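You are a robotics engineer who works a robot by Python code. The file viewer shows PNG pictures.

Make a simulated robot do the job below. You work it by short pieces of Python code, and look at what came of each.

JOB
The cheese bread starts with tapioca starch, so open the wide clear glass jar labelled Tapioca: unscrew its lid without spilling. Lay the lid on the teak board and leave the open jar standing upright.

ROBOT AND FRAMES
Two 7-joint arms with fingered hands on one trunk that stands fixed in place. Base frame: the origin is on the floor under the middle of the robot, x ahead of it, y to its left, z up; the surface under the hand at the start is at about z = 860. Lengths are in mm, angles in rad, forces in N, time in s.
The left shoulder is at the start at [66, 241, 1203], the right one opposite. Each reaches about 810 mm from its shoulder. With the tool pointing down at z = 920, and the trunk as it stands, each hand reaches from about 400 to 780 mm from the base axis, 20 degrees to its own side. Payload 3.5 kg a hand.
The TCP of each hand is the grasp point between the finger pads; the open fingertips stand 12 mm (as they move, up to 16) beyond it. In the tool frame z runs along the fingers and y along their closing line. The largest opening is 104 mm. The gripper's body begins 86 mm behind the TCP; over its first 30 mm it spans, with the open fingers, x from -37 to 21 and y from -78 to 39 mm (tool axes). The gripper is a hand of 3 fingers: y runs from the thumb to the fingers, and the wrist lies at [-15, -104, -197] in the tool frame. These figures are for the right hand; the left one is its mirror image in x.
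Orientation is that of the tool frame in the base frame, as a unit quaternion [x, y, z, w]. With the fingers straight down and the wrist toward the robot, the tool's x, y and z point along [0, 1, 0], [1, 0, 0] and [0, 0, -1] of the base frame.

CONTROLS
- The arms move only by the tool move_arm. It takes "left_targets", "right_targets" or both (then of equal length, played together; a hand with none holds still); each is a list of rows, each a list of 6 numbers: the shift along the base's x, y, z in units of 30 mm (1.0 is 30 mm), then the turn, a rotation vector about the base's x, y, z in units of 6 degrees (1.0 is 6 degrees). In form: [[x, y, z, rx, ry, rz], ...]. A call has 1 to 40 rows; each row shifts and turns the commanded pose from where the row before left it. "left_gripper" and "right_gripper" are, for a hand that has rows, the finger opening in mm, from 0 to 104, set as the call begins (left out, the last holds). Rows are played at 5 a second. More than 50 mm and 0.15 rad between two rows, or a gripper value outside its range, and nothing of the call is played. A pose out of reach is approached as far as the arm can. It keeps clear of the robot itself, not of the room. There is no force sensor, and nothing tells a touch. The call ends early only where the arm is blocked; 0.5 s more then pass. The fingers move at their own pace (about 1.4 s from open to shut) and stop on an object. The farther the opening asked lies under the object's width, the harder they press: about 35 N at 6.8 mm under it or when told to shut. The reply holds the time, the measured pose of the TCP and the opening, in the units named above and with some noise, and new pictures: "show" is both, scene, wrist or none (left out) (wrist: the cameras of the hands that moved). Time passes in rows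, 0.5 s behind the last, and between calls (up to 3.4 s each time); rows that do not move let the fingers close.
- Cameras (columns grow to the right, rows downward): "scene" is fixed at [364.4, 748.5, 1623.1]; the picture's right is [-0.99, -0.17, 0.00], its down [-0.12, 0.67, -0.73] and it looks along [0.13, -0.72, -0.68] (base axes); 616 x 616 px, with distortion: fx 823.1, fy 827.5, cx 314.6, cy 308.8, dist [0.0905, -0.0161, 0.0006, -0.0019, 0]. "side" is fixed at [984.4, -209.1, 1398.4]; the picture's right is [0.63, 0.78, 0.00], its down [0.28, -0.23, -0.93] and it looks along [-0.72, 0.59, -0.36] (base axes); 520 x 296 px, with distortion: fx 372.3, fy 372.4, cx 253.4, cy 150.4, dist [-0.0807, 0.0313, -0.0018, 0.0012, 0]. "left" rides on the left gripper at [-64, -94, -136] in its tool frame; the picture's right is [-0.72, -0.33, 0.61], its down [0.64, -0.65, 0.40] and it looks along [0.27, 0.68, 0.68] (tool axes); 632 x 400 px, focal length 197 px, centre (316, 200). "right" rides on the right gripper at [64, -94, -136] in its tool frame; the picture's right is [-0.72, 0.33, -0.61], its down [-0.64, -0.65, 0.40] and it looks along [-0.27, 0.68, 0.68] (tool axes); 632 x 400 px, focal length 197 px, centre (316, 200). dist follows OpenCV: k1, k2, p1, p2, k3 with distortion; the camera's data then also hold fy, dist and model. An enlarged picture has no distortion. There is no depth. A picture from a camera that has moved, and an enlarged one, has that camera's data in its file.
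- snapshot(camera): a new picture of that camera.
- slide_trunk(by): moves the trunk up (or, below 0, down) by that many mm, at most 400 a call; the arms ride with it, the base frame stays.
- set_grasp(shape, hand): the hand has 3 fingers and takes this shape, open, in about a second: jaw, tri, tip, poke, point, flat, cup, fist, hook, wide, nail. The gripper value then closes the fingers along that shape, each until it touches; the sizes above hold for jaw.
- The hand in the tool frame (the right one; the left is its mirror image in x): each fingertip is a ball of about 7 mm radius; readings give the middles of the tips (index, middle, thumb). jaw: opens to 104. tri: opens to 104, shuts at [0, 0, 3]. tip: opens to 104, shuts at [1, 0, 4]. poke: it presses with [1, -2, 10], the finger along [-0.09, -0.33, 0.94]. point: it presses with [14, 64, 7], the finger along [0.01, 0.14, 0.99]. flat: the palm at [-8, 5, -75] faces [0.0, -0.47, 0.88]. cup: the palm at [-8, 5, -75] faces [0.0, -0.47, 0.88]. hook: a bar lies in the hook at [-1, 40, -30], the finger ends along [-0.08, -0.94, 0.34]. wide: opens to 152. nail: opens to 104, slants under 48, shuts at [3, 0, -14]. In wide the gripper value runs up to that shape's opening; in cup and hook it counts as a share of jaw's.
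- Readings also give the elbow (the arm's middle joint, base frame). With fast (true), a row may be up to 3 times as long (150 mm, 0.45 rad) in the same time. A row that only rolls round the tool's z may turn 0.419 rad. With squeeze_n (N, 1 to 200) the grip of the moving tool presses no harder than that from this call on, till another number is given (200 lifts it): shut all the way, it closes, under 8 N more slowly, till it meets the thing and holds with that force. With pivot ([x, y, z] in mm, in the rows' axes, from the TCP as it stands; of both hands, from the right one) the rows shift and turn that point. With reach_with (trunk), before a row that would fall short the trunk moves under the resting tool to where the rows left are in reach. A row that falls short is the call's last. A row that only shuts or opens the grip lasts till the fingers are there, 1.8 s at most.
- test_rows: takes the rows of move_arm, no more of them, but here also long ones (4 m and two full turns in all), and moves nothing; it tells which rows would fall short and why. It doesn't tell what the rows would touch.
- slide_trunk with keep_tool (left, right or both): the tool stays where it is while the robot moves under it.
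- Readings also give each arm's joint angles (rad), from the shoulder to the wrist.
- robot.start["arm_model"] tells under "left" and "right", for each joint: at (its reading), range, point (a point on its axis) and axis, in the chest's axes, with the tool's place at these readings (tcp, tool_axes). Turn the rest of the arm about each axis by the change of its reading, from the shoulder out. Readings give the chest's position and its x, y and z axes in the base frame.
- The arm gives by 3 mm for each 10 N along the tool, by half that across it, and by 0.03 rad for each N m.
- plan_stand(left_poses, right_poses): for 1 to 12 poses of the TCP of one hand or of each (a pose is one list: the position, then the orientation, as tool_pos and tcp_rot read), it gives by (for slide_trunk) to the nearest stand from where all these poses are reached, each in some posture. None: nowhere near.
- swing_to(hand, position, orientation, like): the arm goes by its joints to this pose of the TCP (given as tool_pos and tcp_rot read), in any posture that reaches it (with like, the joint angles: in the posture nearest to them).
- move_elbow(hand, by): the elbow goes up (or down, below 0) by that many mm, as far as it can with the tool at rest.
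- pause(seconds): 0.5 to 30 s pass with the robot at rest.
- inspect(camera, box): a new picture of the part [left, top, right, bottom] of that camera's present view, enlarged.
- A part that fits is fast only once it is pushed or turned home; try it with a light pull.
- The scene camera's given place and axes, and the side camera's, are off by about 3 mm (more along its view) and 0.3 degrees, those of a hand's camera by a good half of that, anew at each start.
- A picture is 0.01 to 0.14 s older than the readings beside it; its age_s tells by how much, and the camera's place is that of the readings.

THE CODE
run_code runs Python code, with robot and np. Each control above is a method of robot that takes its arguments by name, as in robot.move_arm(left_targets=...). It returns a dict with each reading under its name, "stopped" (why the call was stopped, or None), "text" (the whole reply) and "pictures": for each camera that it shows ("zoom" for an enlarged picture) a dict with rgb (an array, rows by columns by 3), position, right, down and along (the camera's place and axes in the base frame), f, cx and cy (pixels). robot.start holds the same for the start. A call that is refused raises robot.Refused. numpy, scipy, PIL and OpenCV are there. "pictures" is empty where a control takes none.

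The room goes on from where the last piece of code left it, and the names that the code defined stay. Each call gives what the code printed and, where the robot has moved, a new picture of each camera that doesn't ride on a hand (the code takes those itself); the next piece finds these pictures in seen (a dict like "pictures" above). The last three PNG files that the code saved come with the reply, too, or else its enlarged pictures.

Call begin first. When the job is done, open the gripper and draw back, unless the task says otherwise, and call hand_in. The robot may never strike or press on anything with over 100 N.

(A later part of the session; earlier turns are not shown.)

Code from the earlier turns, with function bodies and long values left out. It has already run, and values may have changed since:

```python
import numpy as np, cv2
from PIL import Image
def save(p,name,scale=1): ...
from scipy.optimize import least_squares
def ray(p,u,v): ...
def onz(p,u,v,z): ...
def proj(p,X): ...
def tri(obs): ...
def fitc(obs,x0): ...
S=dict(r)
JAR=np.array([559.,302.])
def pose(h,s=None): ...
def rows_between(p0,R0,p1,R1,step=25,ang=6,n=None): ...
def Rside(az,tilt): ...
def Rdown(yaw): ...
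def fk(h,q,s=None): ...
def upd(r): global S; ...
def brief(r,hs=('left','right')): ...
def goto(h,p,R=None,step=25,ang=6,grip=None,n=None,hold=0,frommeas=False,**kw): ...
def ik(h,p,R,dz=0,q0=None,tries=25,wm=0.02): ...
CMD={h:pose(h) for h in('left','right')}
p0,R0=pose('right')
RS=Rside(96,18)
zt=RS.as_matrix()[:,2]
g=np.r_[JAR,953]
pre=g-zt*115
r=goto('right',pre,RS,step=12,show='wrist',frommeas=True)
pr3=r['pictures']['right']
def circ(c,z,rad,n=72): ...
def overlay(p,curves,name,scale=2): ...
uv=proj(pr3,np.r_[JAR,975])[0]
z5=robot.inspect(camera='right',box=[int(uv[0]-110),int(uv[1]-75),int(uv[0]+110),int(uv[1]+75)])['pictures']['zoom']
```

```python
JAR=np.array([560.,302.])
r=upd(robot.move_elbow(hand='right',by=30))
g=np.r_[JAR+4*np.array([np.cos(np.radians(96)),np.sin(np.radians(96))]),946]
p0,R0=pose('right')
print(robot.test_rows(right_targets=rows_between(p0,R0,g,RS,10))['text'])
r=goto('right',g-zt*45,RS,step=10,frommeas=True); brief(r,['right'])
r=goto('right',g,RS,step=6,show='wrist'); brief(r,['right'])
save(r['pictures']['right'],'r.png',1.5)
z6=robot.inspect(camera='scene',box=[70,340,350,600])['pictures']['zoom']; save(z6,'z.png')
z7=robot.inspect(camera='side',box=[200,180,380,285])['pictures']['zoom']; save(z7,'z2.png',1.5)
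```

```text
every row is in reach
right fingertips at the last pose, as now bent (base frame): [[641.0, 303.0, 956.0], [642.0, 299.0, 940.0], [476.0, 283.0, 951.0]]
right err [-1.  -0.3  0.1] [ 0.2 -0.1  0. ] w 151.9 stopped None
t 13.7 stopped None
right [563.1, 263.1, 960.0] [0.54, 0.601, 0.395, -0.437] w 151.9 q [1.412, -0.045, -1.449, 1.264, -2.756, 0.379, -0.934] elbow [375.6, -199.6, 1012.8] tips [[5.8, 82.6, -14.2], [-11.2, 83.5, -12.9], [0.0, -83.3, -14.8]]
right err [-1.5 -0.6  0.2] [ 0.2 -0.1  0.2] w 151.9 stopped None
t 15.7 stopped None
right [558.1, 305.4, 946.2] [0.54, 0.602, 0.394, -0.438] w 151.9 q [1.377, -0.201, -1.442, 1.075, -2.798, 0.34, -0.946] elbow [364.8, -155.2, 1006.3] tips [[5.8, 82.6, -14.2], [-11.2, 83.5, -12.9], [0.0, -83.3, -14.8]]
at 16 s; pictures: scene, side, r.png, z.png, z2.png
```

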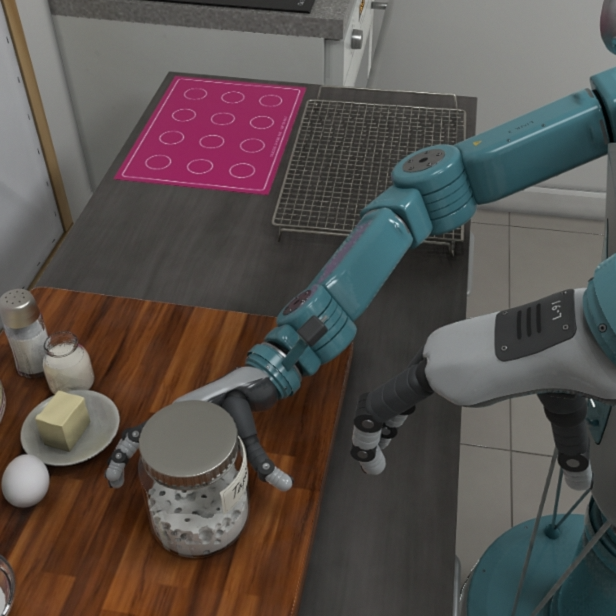

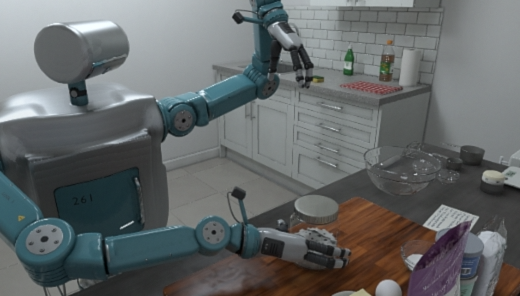

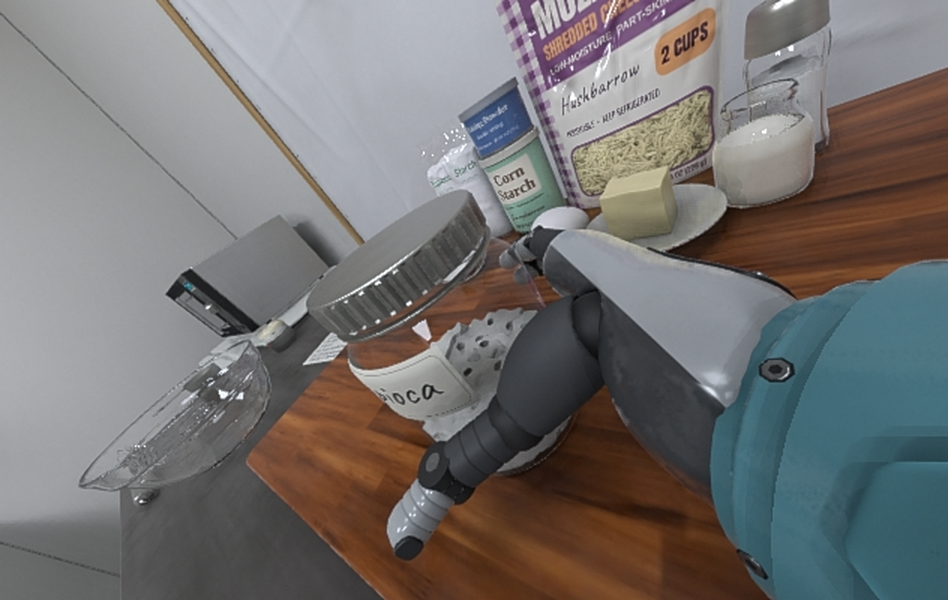

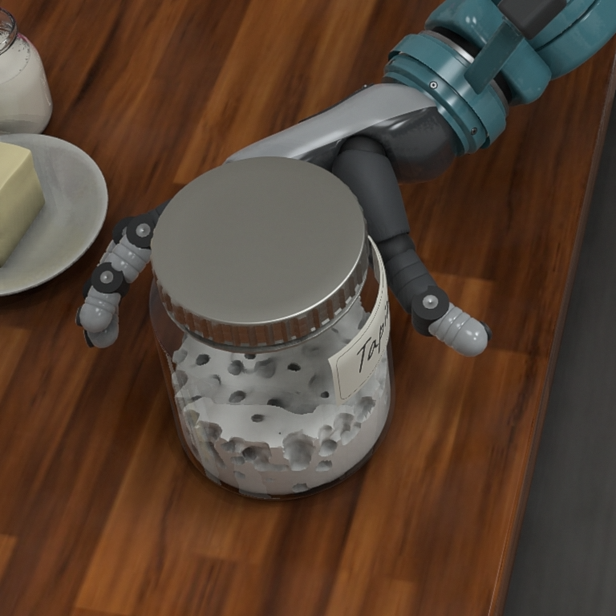

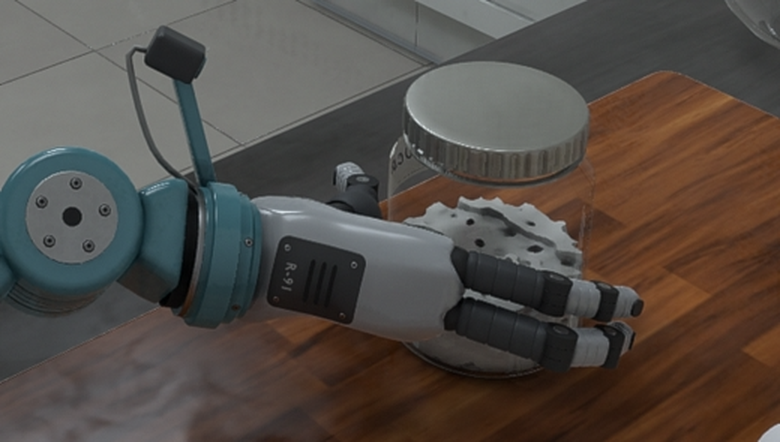

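```python
r=goto('right',g+[2,0,0],RS,n=1,grip=125,hold=2); brief(r,['right'])
r=upd(robot.move_arm(right_targets=[[0]*6]*8,right_gripper=80,squeeze_n=7,show='wrist')); brief(r,['right'])
save(r['pictures']['right'],'r.png',1.5)
z6=robot.inspect(camera='scene',box=[70,340,350,600])['pictures']['zoom']; overlay(z6,[circ(JAR,1026,44)],'z.png',1.5)
z7=robot.inspect(camera='side',box=[200,180,380,285])['pictures']['zoom']; save(z7,'z2.png',1.5)
```

```text
right err [-2.4  0.1  0.6] [ 0.2 -0.1  0. ] w 129.0 stopped None
t 16.8 stopped None
right [559.2, 306.1, 946.6] [0.54, 0.601, 0.395, -0.437] w 129.0 q [1.382, -0.204, -1.445, 1.063, -2.789, 0.332, -0.949] elbow [361.0, -151.3, 1010.8] tips [[5.6, 65.7, -3.5], [-11.5, 68.2, -3.1], [-0.1, -70.9, -6.0]]
t 18.9 stopped None
right [559.4, 305.7, 946.5] [0.541, 0.601, 0.394, -0.438] w 102.4 q [1.382, -0.204, -1.445, 1.063, -2.789, 0.33, -0.948] elbow [362.6, -151.3, 1009.0] tips [[6.1, 61.9, 1.0], [-11.7, 54.4, 5.5], [-0.6, -61.5, 1.5]]
at 19 s; pictures: scene, side, r.png, z.png, z2.png
```

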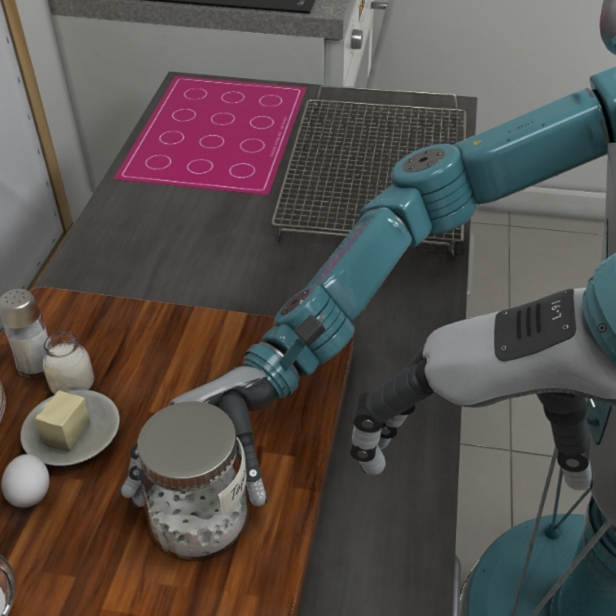

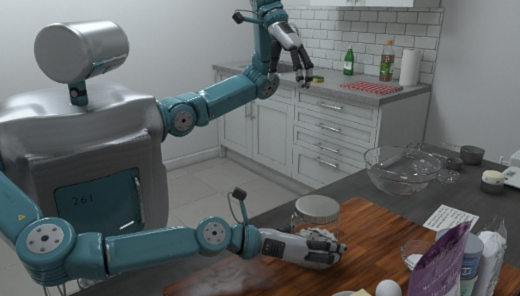

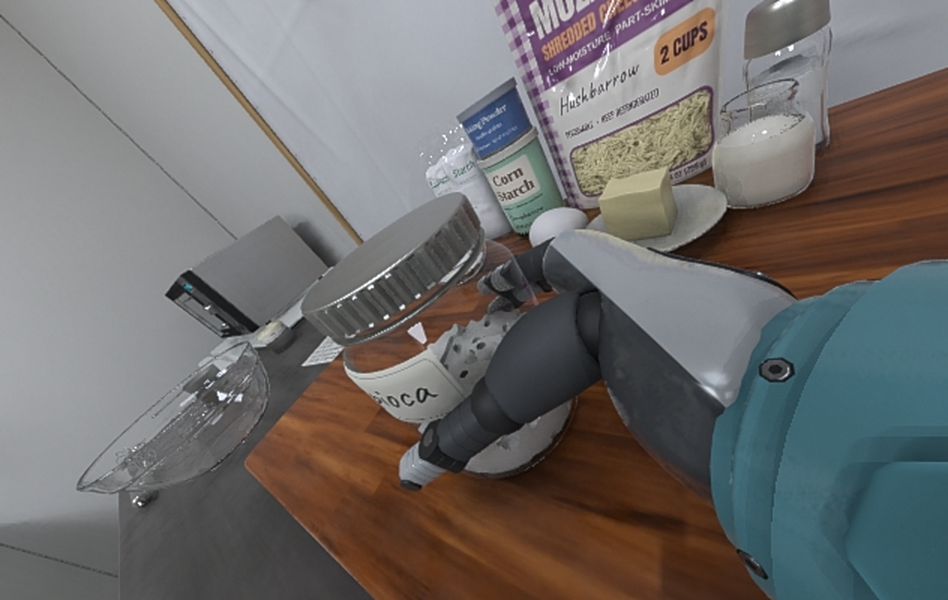

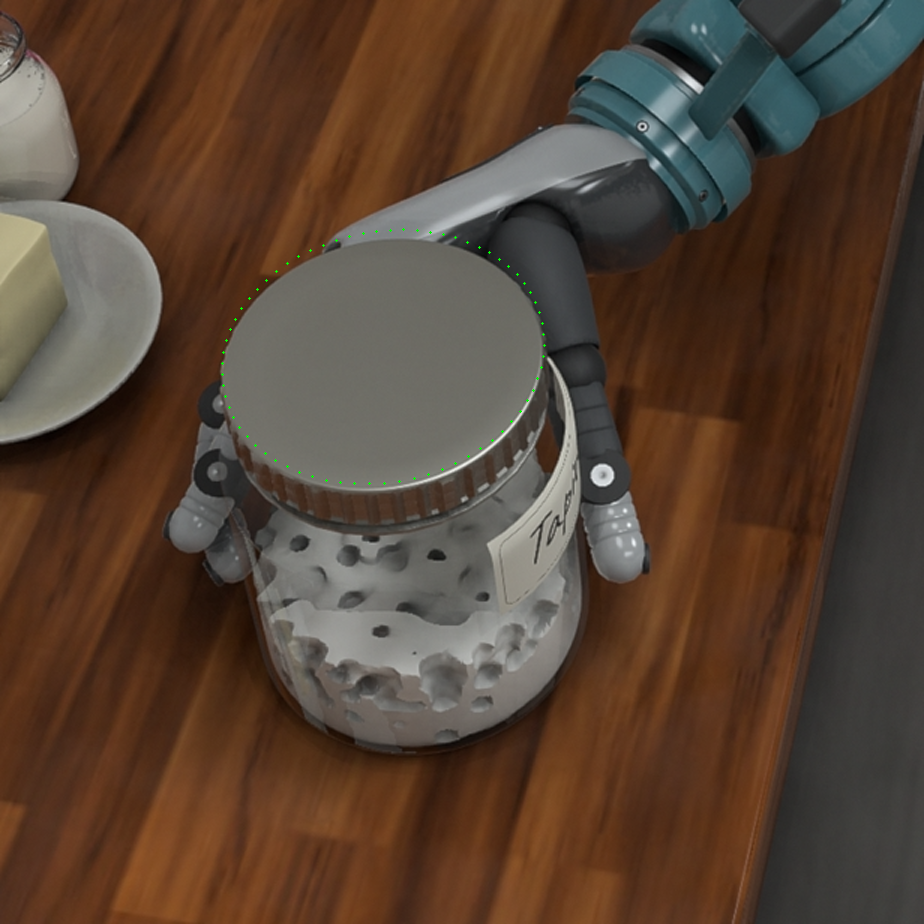

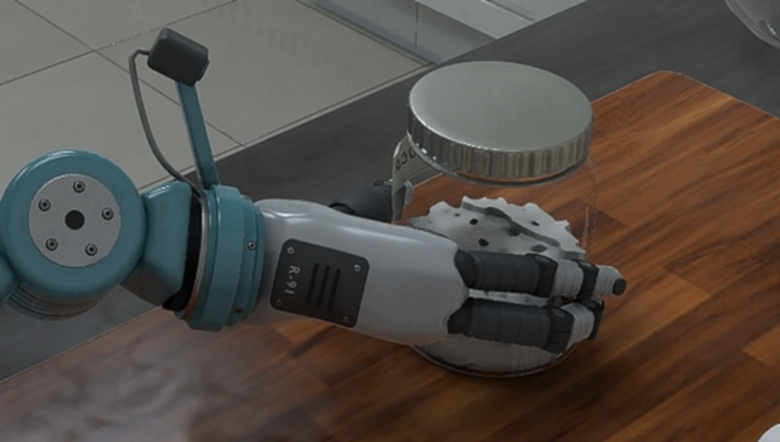

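```python
r=upd(robot.move_arm(right_targets=[[0]*6]*5,right_gripper=60,squeeze_n=20)); brief(r,['right'])
r=upd(robot.move_arm(right_targets=[[0]*6]*5,right_gripper=0,squeeze_n=50,show='wrist')); brief(r,['right'])
save(r['pictures']['right'],'r.png',1.5)
z6=robot.inspect(camera='scene',box=[70,340,350,600])['pictures']['zoom']; overlay(z6,[circ(JAR,1026,44)],'z.png',1.5)
z7=robot.inspect(camera='side',box=[200,180,380,285])['pictures']['zoom']; save(z7,'z2.png',1.5)
```

```text
t 20.1 stopped None
right [559.0, 305.9, 946.5] [0.541, 0.601, 0.394, -0.438] w 96.7 q [1.381, -0.204, -1.443, 1.063, -2.791, 0.332, -0.948] elbow [358.2, -150.6, 1007.2] tips [[5.6, 58.6, 2.9], [-11.5, 53.0, 4.8], [-1.6, -55.8, 1.9]]
t 21.3 stopped None
right [559.1, 305.9, 946.6] [0.54, 0.601, 0.395, -0.438] w 91.8 q [1.381, -0.204, -1.443, 1.063, -2.791, 0.33, -0.948] elbow [358.2, -150.6, 1007.2] tips [[5.5, 55.3, 3.1], [-10.9, 51.9, 4.9], [-1.3, -54.7, 2.5]]
at 21 s; pictures: scene, side, r.png, z.png, z2.png
```

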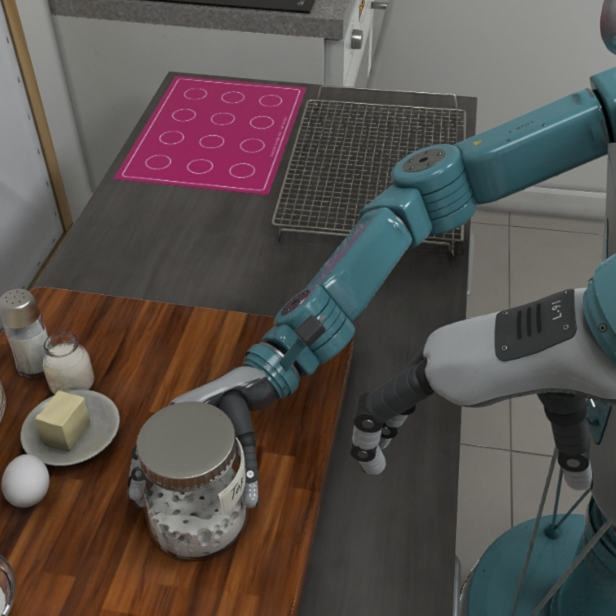

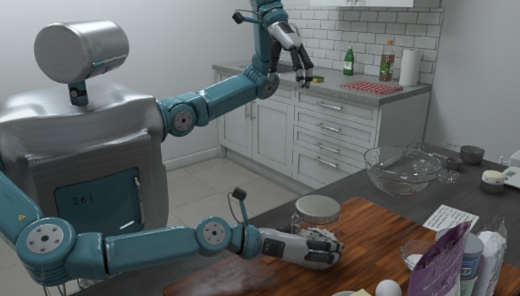

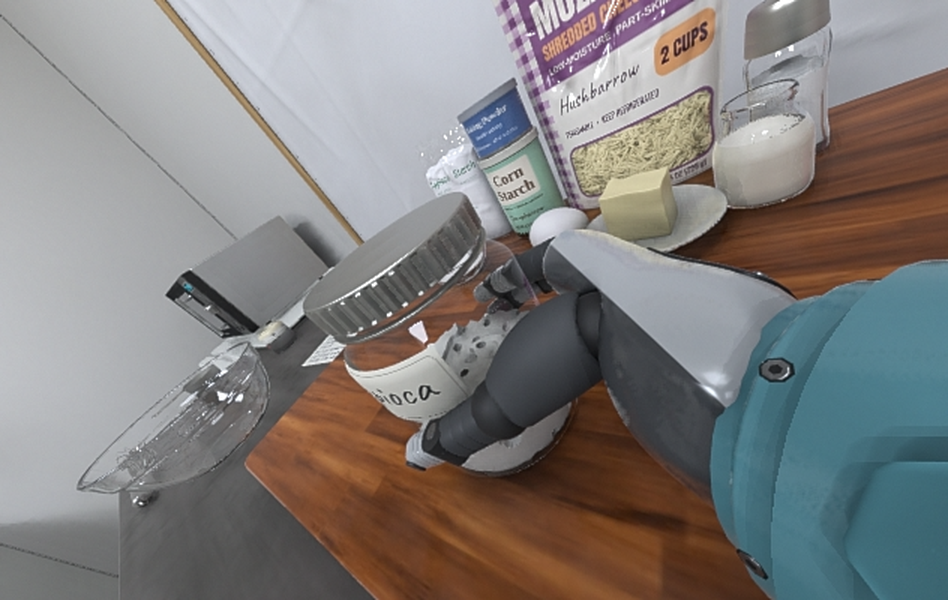

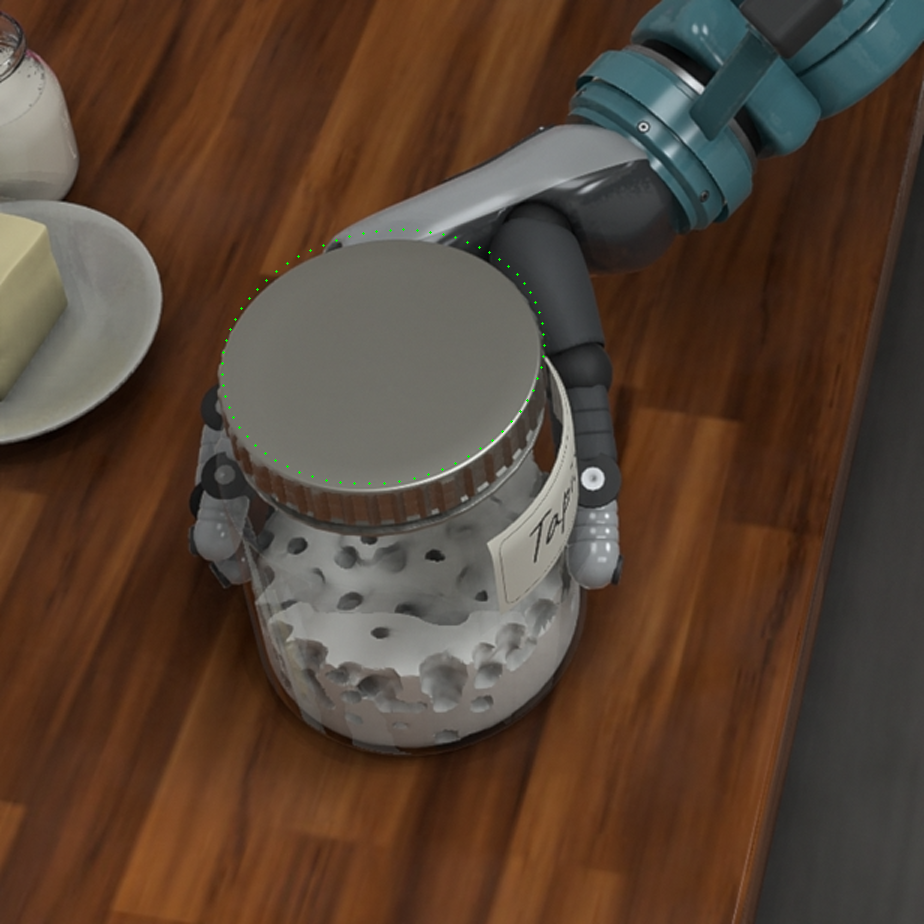

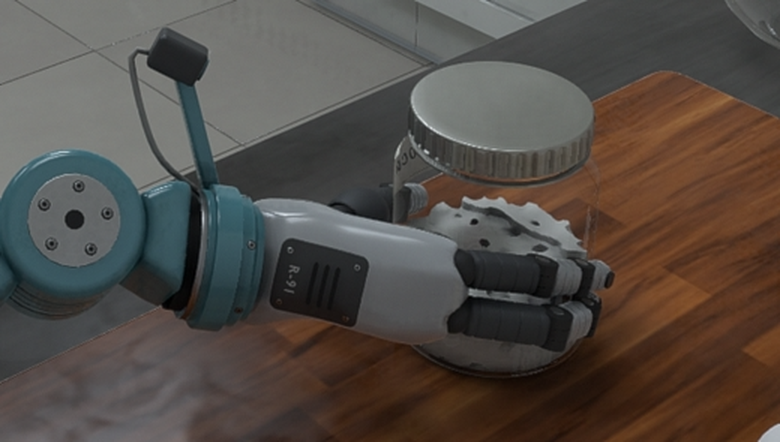

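```python
JAR=np.array([560.5,304.5])
CMD['left']=pose('left')
p0,R0=pose('left')
hov=np.r_[JAR,1085]
for y0,y1 in [(-70,60),(-90,70),(-110,80)]:
    rows=rows_between(p0,R0,hov,Rdown(y0),40,8)+rows_between(hov,Rdown(y0),np.r_[JAR,1021],Rdown(y0),40);n=len(rows)
    rows+=[[0,0,0,0,0,10/6]]*int((y1-y0)/10)
    print(y0,y1,n,robot.test_rows(left_targets=rows)['text'].split('\n')[0])
r=goto('left',np.r_[JAR+[-20,30],1130],Rdown(-45),step=20,ang=5); 
r=goto('left',hov,Rdown(-80),step=12,ang=5,show='wrist'); brief(r)
pl2=r['pictures']['left']; save(pl2,'l.png',1.5)
uv=proj(pl2,np.r_[JAR,1015])[0]; print(uv)
z8=robot.inspect(camera='left',box=[int(uv[0]-80),int(uv[1]-60),int(uv[0]+80),int(uv[1]+60)])['pictures']['zoom']
overlay(z8,[circ(JAR,1026,43.5),circ(JAR,1010,44)],'o.png')
```

```text
-70 60 11 every row is in reach
-90 70 14 every row is in reach
-110 80 16 every row is in reach
left err [ 0.8  0.5 -1.5] [ 0.2  0.1 -0.1] w 102.1 stopped None
left err [ 1.2  0.  -0.4] [ 0.  -0.1 -0. ] w 102.1 stopped None
t 26.2 stopped None
left [561.7, 304.5, 1084.6] [0.996, 0.087, 0.001, 0.0] w 102.1 q [-0.792, 2.299, 1.147, 1.133, 2.484, -1.468, -1.14] elbow [286.3, 444.1, 1224.7] tips [[-8.8, 58.3, 3.5], [9.5, 58.2, 4.5], [-0.6, -58.8, 2.2]]
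right [559.3, 305.9, 946.7] [0.541, 0.601, 0.394, -0.438] w 91.9 q [1.384, -0.202, -1.442, 1.068, -2.789, 0.337, -0.948] elbow [363.0, -153.0, 1008.0] tips [[4.7, 55.0, 2.5], [-10.9, 51.9, 4.9], [-0.6, -56.1, 2.6]]
[359.83522052 254.09406356]
at 26 s; pictures: scene, side, l.png, o.png
```

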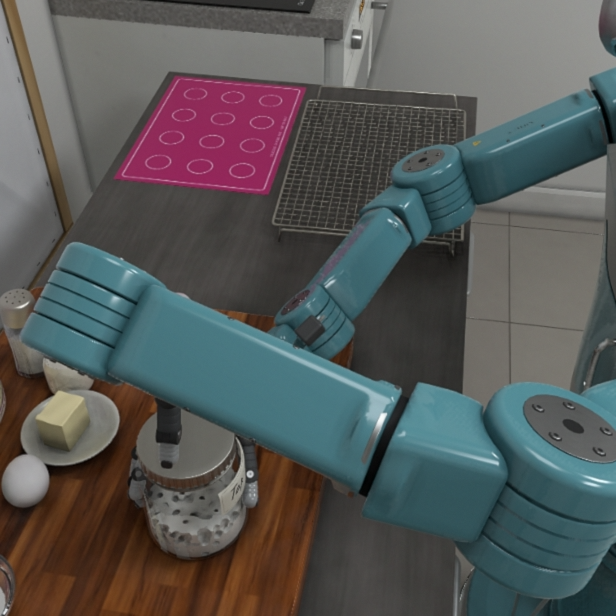

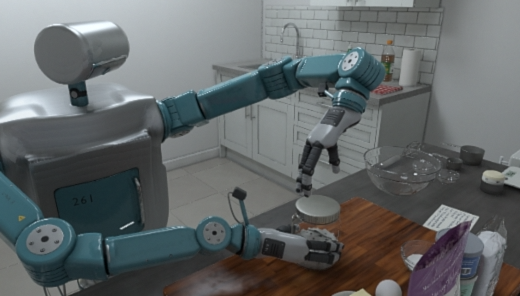

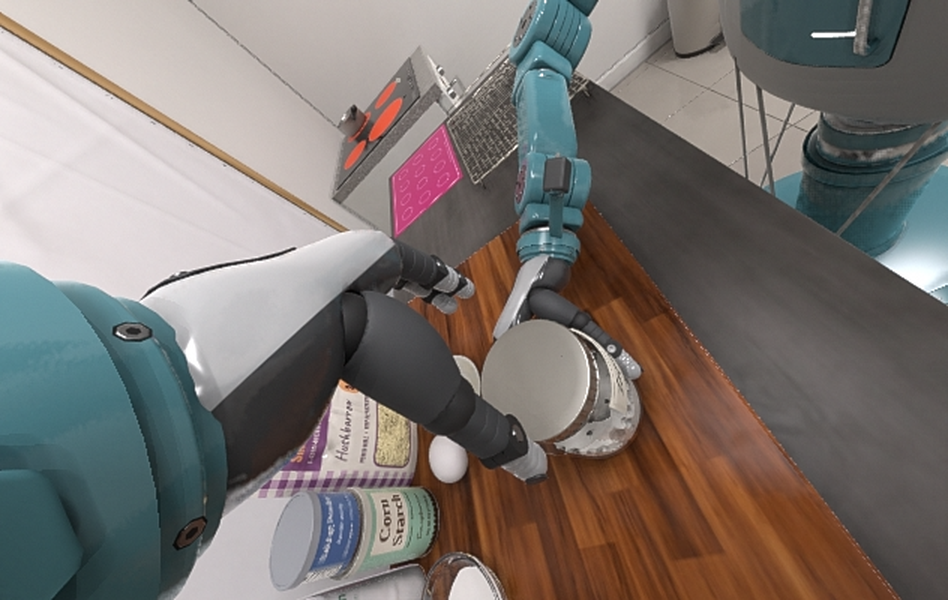

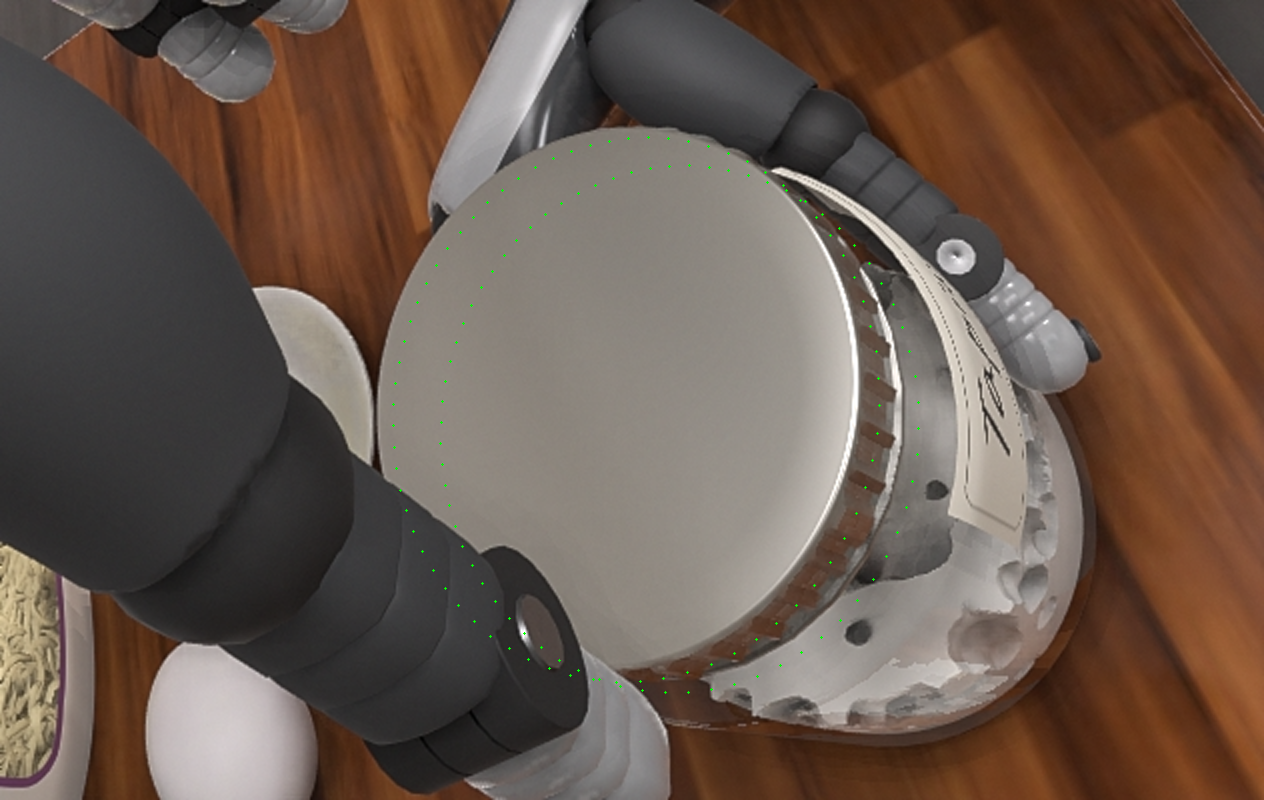

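```python
def sc_(pts,s): return [((u+.5)/s-.5,(v+.5)/s-.5) for u,v in pts]
o8=(z8,sc_([(378,400),(395,300),(450,213),(530,152),(630,127),(720,146),(800,205),(848,300),(857,390),(838,500),(790,590),(720,642),(640,668)],2))
o6=(z6,sc_([(220,372),(240,308),(300,260),(390,239),(470,254),(525,300),(541,355),(520,418),(460,467),(370,490),(290,475),(238,430)],1.5))
o7=(z7,sc_([(411,103),(435,73),(495,61),(560,76),(594,112),(575,138),(510,151),(440,137)],1.5))
r=robot.snapshot(camera='right'); pr4=r['pictures']['right']
uv=proj(pr4,np.r_[JAR,1015])[0]
z9=robot.inspect(camera='right',box=[int(uv[0]-80),int(uv[1]-60),int(uv[0]+80),int(uv[1]+60)])['pictures']['zoom']
overlay(z9,[circ(JAR,1026,43.5),circ(JAR,1010,44)],'o.png')
print(fitc({'a':o8,'b':o6,'c':o7},[560,304,1026,44]))
def fitz(o,z):
    p,pts=o; P=np.array([onz(p,u,v,z) for u,v in pts])
    return least_squares(lambda q:np.hypot(P[:,0]-q[0],P[:,1]-q[1])-q[2],[560,304,44]).x.round(1)
for z in (1022,1026,1030): print(z,fitz(o8,z),fitz(o6,z),fitz(o7,z))
p,R=pose('left'); tips=p+R.apply(S['left_fingertips'])
overlay(pl2,[tips],'l.png',2)
print(proj(pl2,tips)*2, proj(z8,tips)*2)
```

```text
(array([ 560.48752202,  303.38929426, 1027.40088575,   43.69457066]), array([ 1.9,  3.1,  2.3,  1.3,  0.3, -0.6, -1. , -1.8, -2.3, -1.7, -0.6,
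       -0.8, -0.7, -0.4, -0.3, -1.7, -3.2, -2.7, -1.2,  0.6,  2.4,  2.5,
        2.2,  1.5,  0.1,  1.6,  0.2,  1.3, -0.1, -1.3, -2.2, -1.1,  2.5]))
1022 [564.6 299.9  45.3] [561.4 301.7  44. ] [552.8 310.   44.4]
1026 [563.  301.7  44.4] [560.  304.7  43.7] [557.4 304.5  44. ]
1030 [561.3 303.5  43.5] [558.7 307.7  43.4] [562.  299.   43.5]
[[623.08545258 384.48820441]
 [601.07480413 406.62723569]
 [708.85628882 609.34979803]] [[315.69088773 -11.69546527]
 [242.3369871   62.08629107]
 [601.53550578 737.6906799 ]]
at 26 s; pictures: o.png, l.png
```

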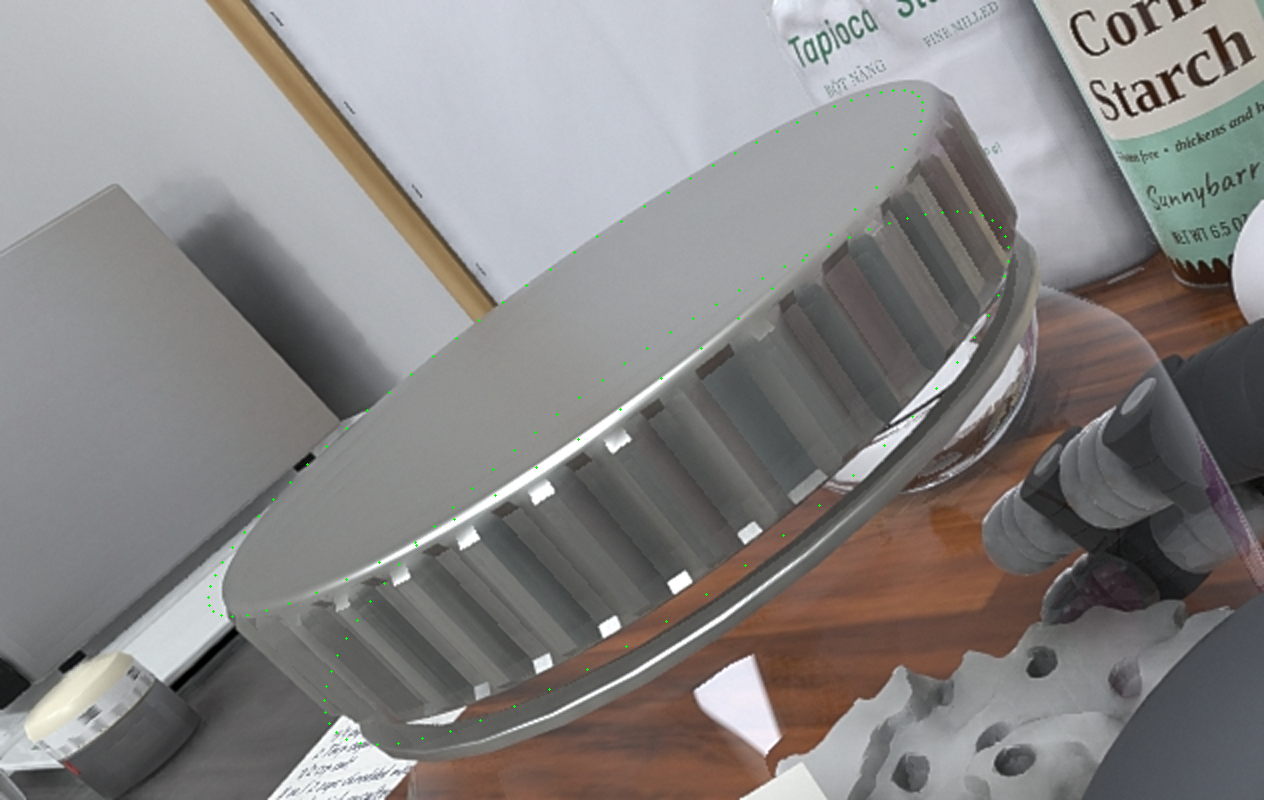

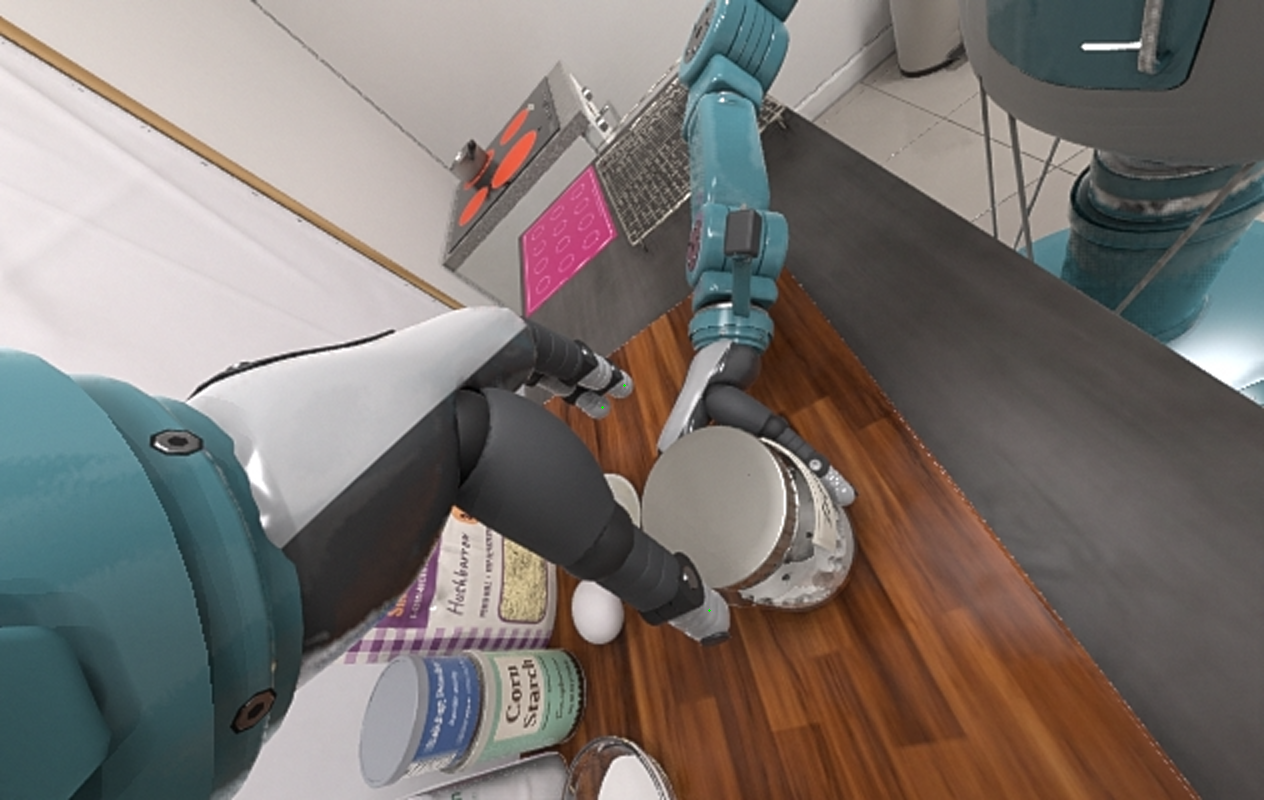

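```python
JAR=np.array([561.,303.5])
r=goto('left',np.r_[JAR,1048],Rdown(-95),step=10,ang=4)
r=goto('left',np.r_[JAR,1023.5],Rdown(-95),step=5,hold=1); brief(r)
def look(tag=''):
    a=robot.snapshot(camera='right')['pictures']['right']; uv=proj(a,np.r_[JAR,1005])[0]
    za=robot.inspect(camera='right',box=[int(uv[0]-110),int(uv[1]-80),int(uv[0]+110),int(uv[1]+80)])['pictures']['zoom']; save(za,'r.png',1.5)
    zb=robot.inspect(camera='left',box=[250,150,470,340])['pictures']['zoom']; save(zb,'l.png',1.5)
    zc=robot.inspect(camera='side',box=[245,170,385,280])['pictures']['zoom']; save(zc,'s.png',2)
    return za,zb,zc
L0=look()
```

```text
left err [ 0.2  1.3 -1.1] [-0.1  0.  -0.2] w 102.1 stopped None
left err [-0.3  0.1  0. ] [ 0.   0.1 -0. ] w 102.1 stopped None
t 28.8 stopped None
left [560.7, 303.6, 1023.5] [0.999, -0.044, -0.001, 0.0] w 102.1 q [-0.949, 2.34, 1.168, 1.061, 2.508, -1.539, -1.44] elbow [303.4, 438.4, 1197.2] tips [[-8.8, 58.3, 3.5], [9.5, 58.2, 4.5], [-0.6, -58.8, 2.2]]
right [559.7, 305.7, 946.7] [0.541, 0.6, 0.393, -0.439] w 93.6 q [1.386, -0.202, -1.443, 1.066, -2.787, 0.335, -0.948] elbow [363.0, -153.0, 1008.0] tips [[5.8, 55.5, 3.0], [-10.7, 51.9, 6.2], [-1.4, -54.6, 2.1]]
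at 29 s; pictures: scene, side, r.png, l.png, s.png
```

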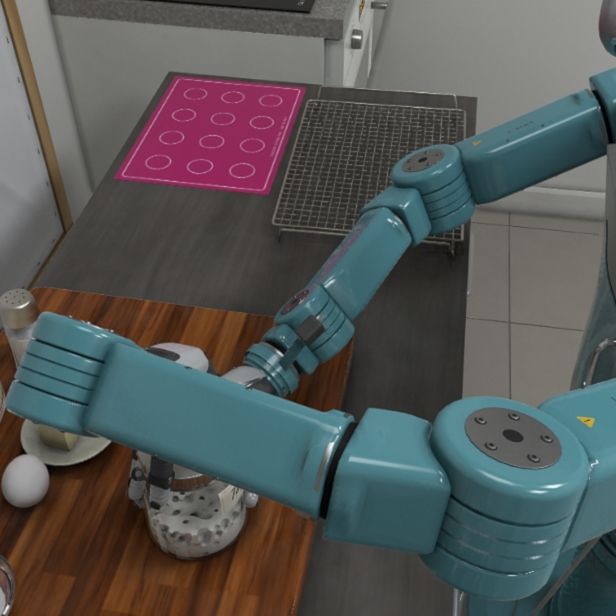

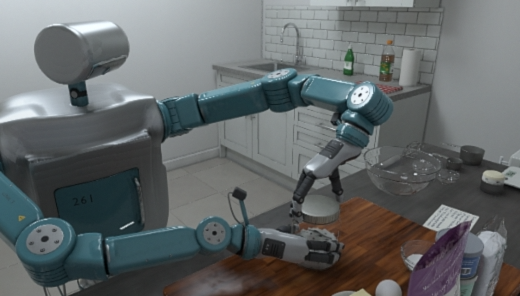

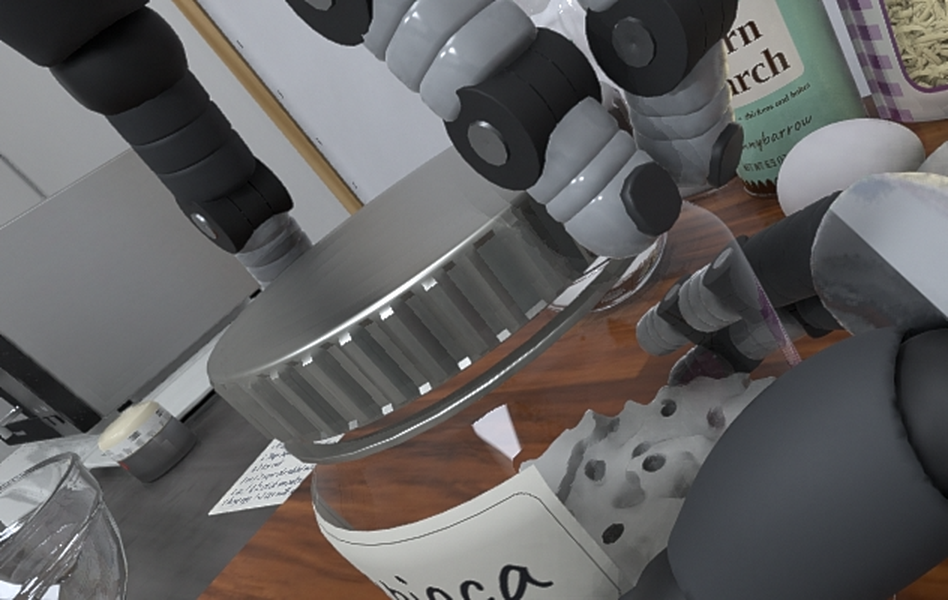

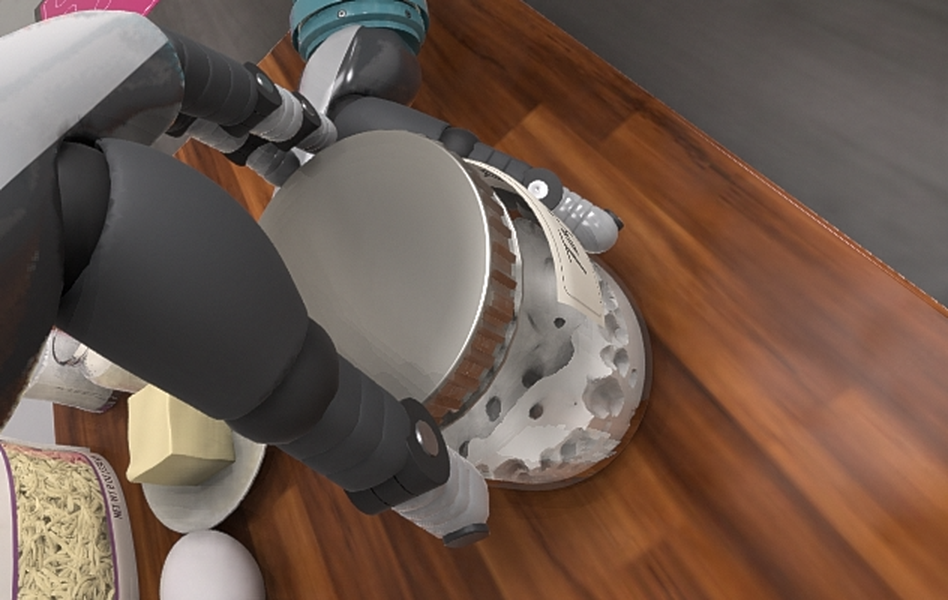

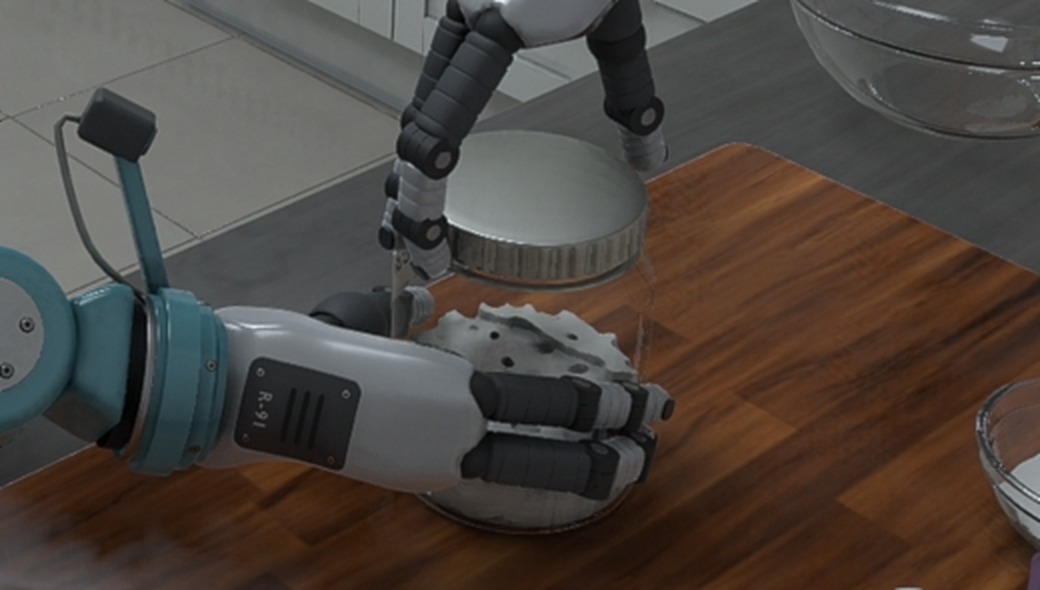

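```python
r=upd(robot.move_arm(left_targets=[[0]*6]*6,left_gripper=70,squeeze_n=7)); brief(r)
r=upd(robot.move_arm(left_targets=[[0]*6]*5,left_gripper=0,squeeze_n=45)); brief(r)
L1=look()
```

```text
t 30.8 stopped None
left [560.6, 303.4, 1023.9] [0.999, -0.043, 0.0, 0.001] w 85.9 q [-0.949, 2.34, 1.168, 1.061, 2.508, -1.539, -1.438] elbow [303.4, 438.4, 1197.2] tips [[-9.1, 49.5, 4.1], [8.7, 49.4, 4.2], [-0.2, -48.8, 3.6]]
right [559.2, 306.3, 946.8] [0.541, 0.6, 0.393, -0.439] w 93.6 q [1.386, -0.204, -1.443, 1.066, -2.787, 0.335, -0.948] elbow [363.1, -151.6, 1006.4] tips [[5.8, 55.5, 3.0], [-10.7, 51.9, 6.2], [-1.4, -54.6, 2.1]]
t 32.2 stopped None
left [560.8, 303.6, 1023.5] [0.999, -0.043, 0.0, 0.001] w 81.7 q [-0.949, 2.34, 1.168, 1.061, 2.508, -1.538, -1.438] elbow [303.4, 438.4, 1197.2] tips [[-8.6, 47.8, 3.8], [9.1, 48.6, 3.9], [-0.1, -45.7, 4.5]]
right [559.2, 306.3, 946.8] [0.541, 0.601, 0.394, -0.437] w 93.6 q [1.384, -0.204, -1.443, 1.066, -2.789, 0.335, -0.948] elbow [361.0, -153.2, 1009.3] tips [[5.8, 55.5, 3.0], [-10.7, 51.9, 6.2], [-1.4, -54.6, 2.1]]
at 32 s; pictures: scene, side, r.png, l.png, s.png
```

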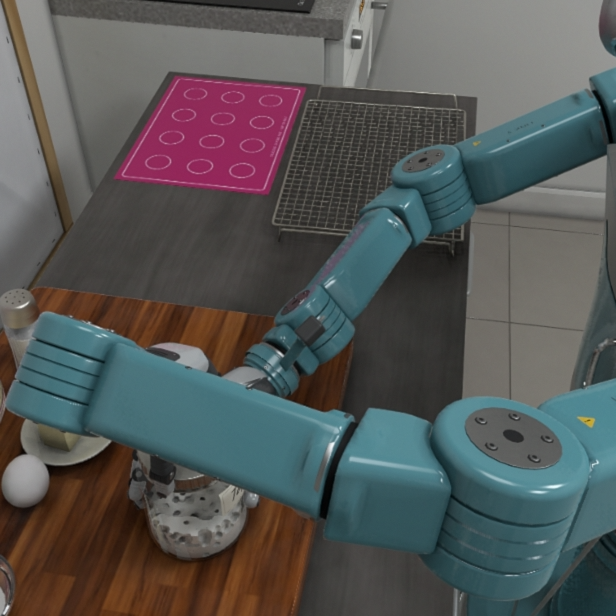

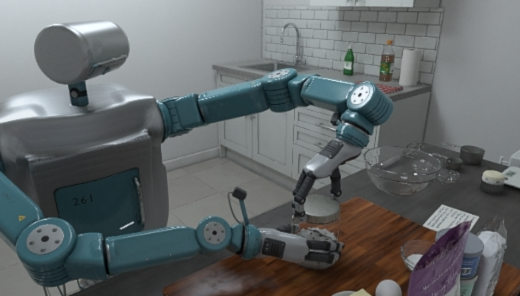

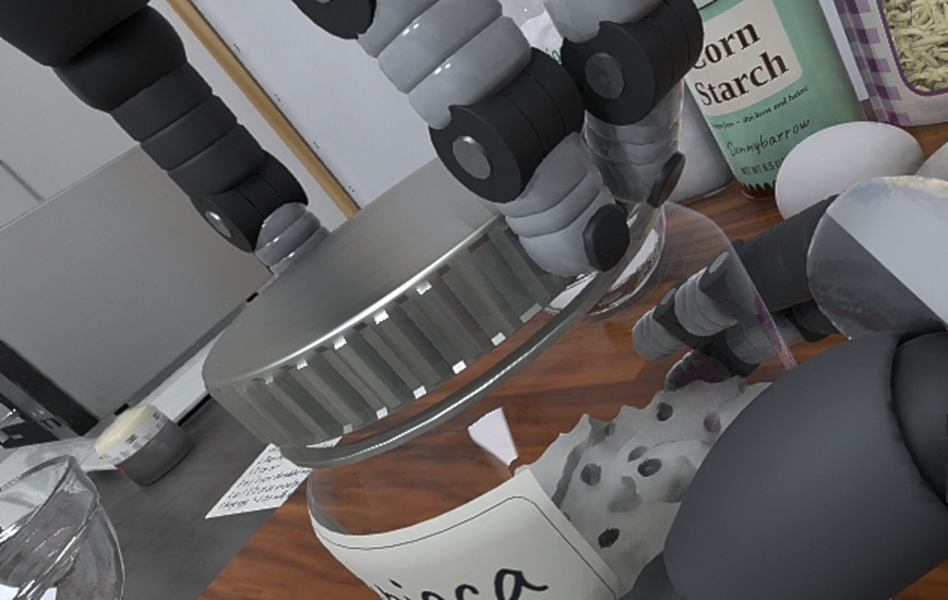

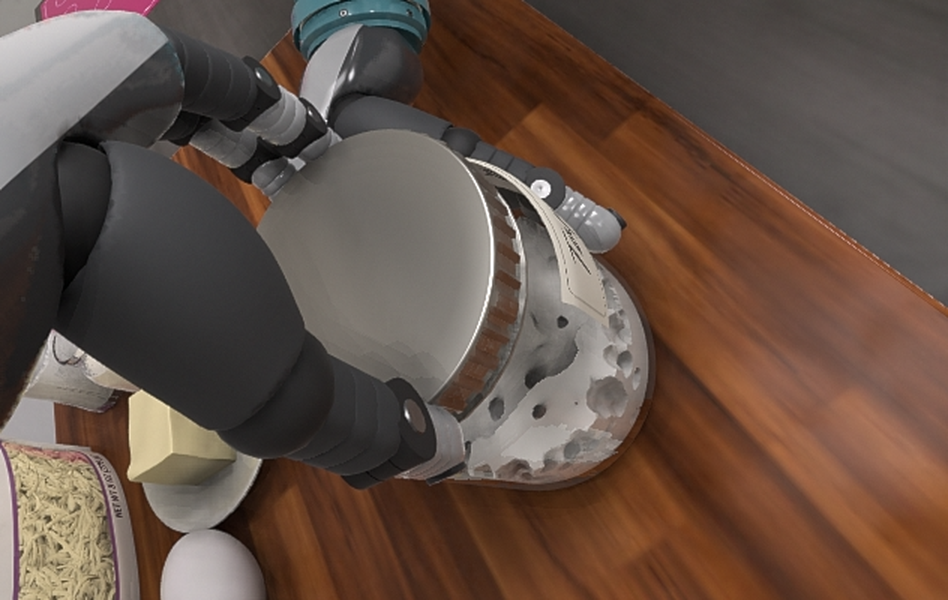

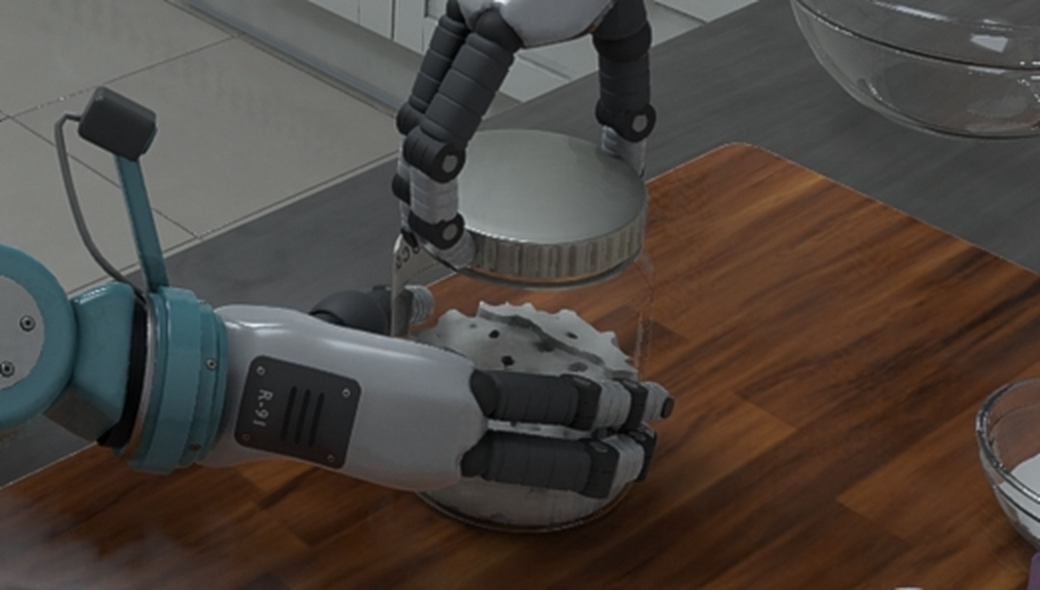

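```python
r=goto('left',np.r_[JAR,1023.8],Rdown(-65),ang=3,hold=1); brief(r)
L2=look()
```

```text
left err [ 1.9  1.7 -0.7] [-0.  -0.4  0.3] w 81.1 stopped None
t 34.9 stopped None
left [562.9, 305.2, 1023.1] [0.976, 0.219, 0.003, 0.001] w 81.1 q [-0.791, 2.162, 1.051, 1.412, 2.36, -1.141, -0.881] elbow [262.4, 476.4, 1205.2] tips [[-7.4, 46.3, 3.6], [12.4, 44.9, 4.1], [-7.0, -46.7, 4.3]]
right [559.0, 305.7, 945.8] [0.538, 0.602, 0.396, -0.436] w 94.8 q [1.377, -0.199, -1.436, 1.073, -2.803, 0.333, -0.949] elbow [361.5, -153.1, 1004.5] tips [[5.5, 54.2, 4.1], [-10.6, 51.2, 6.4], [-0.2, -56.2, 1.5]]
at 35 s; pictures: scene, side, r.png, l.png, s.png
```

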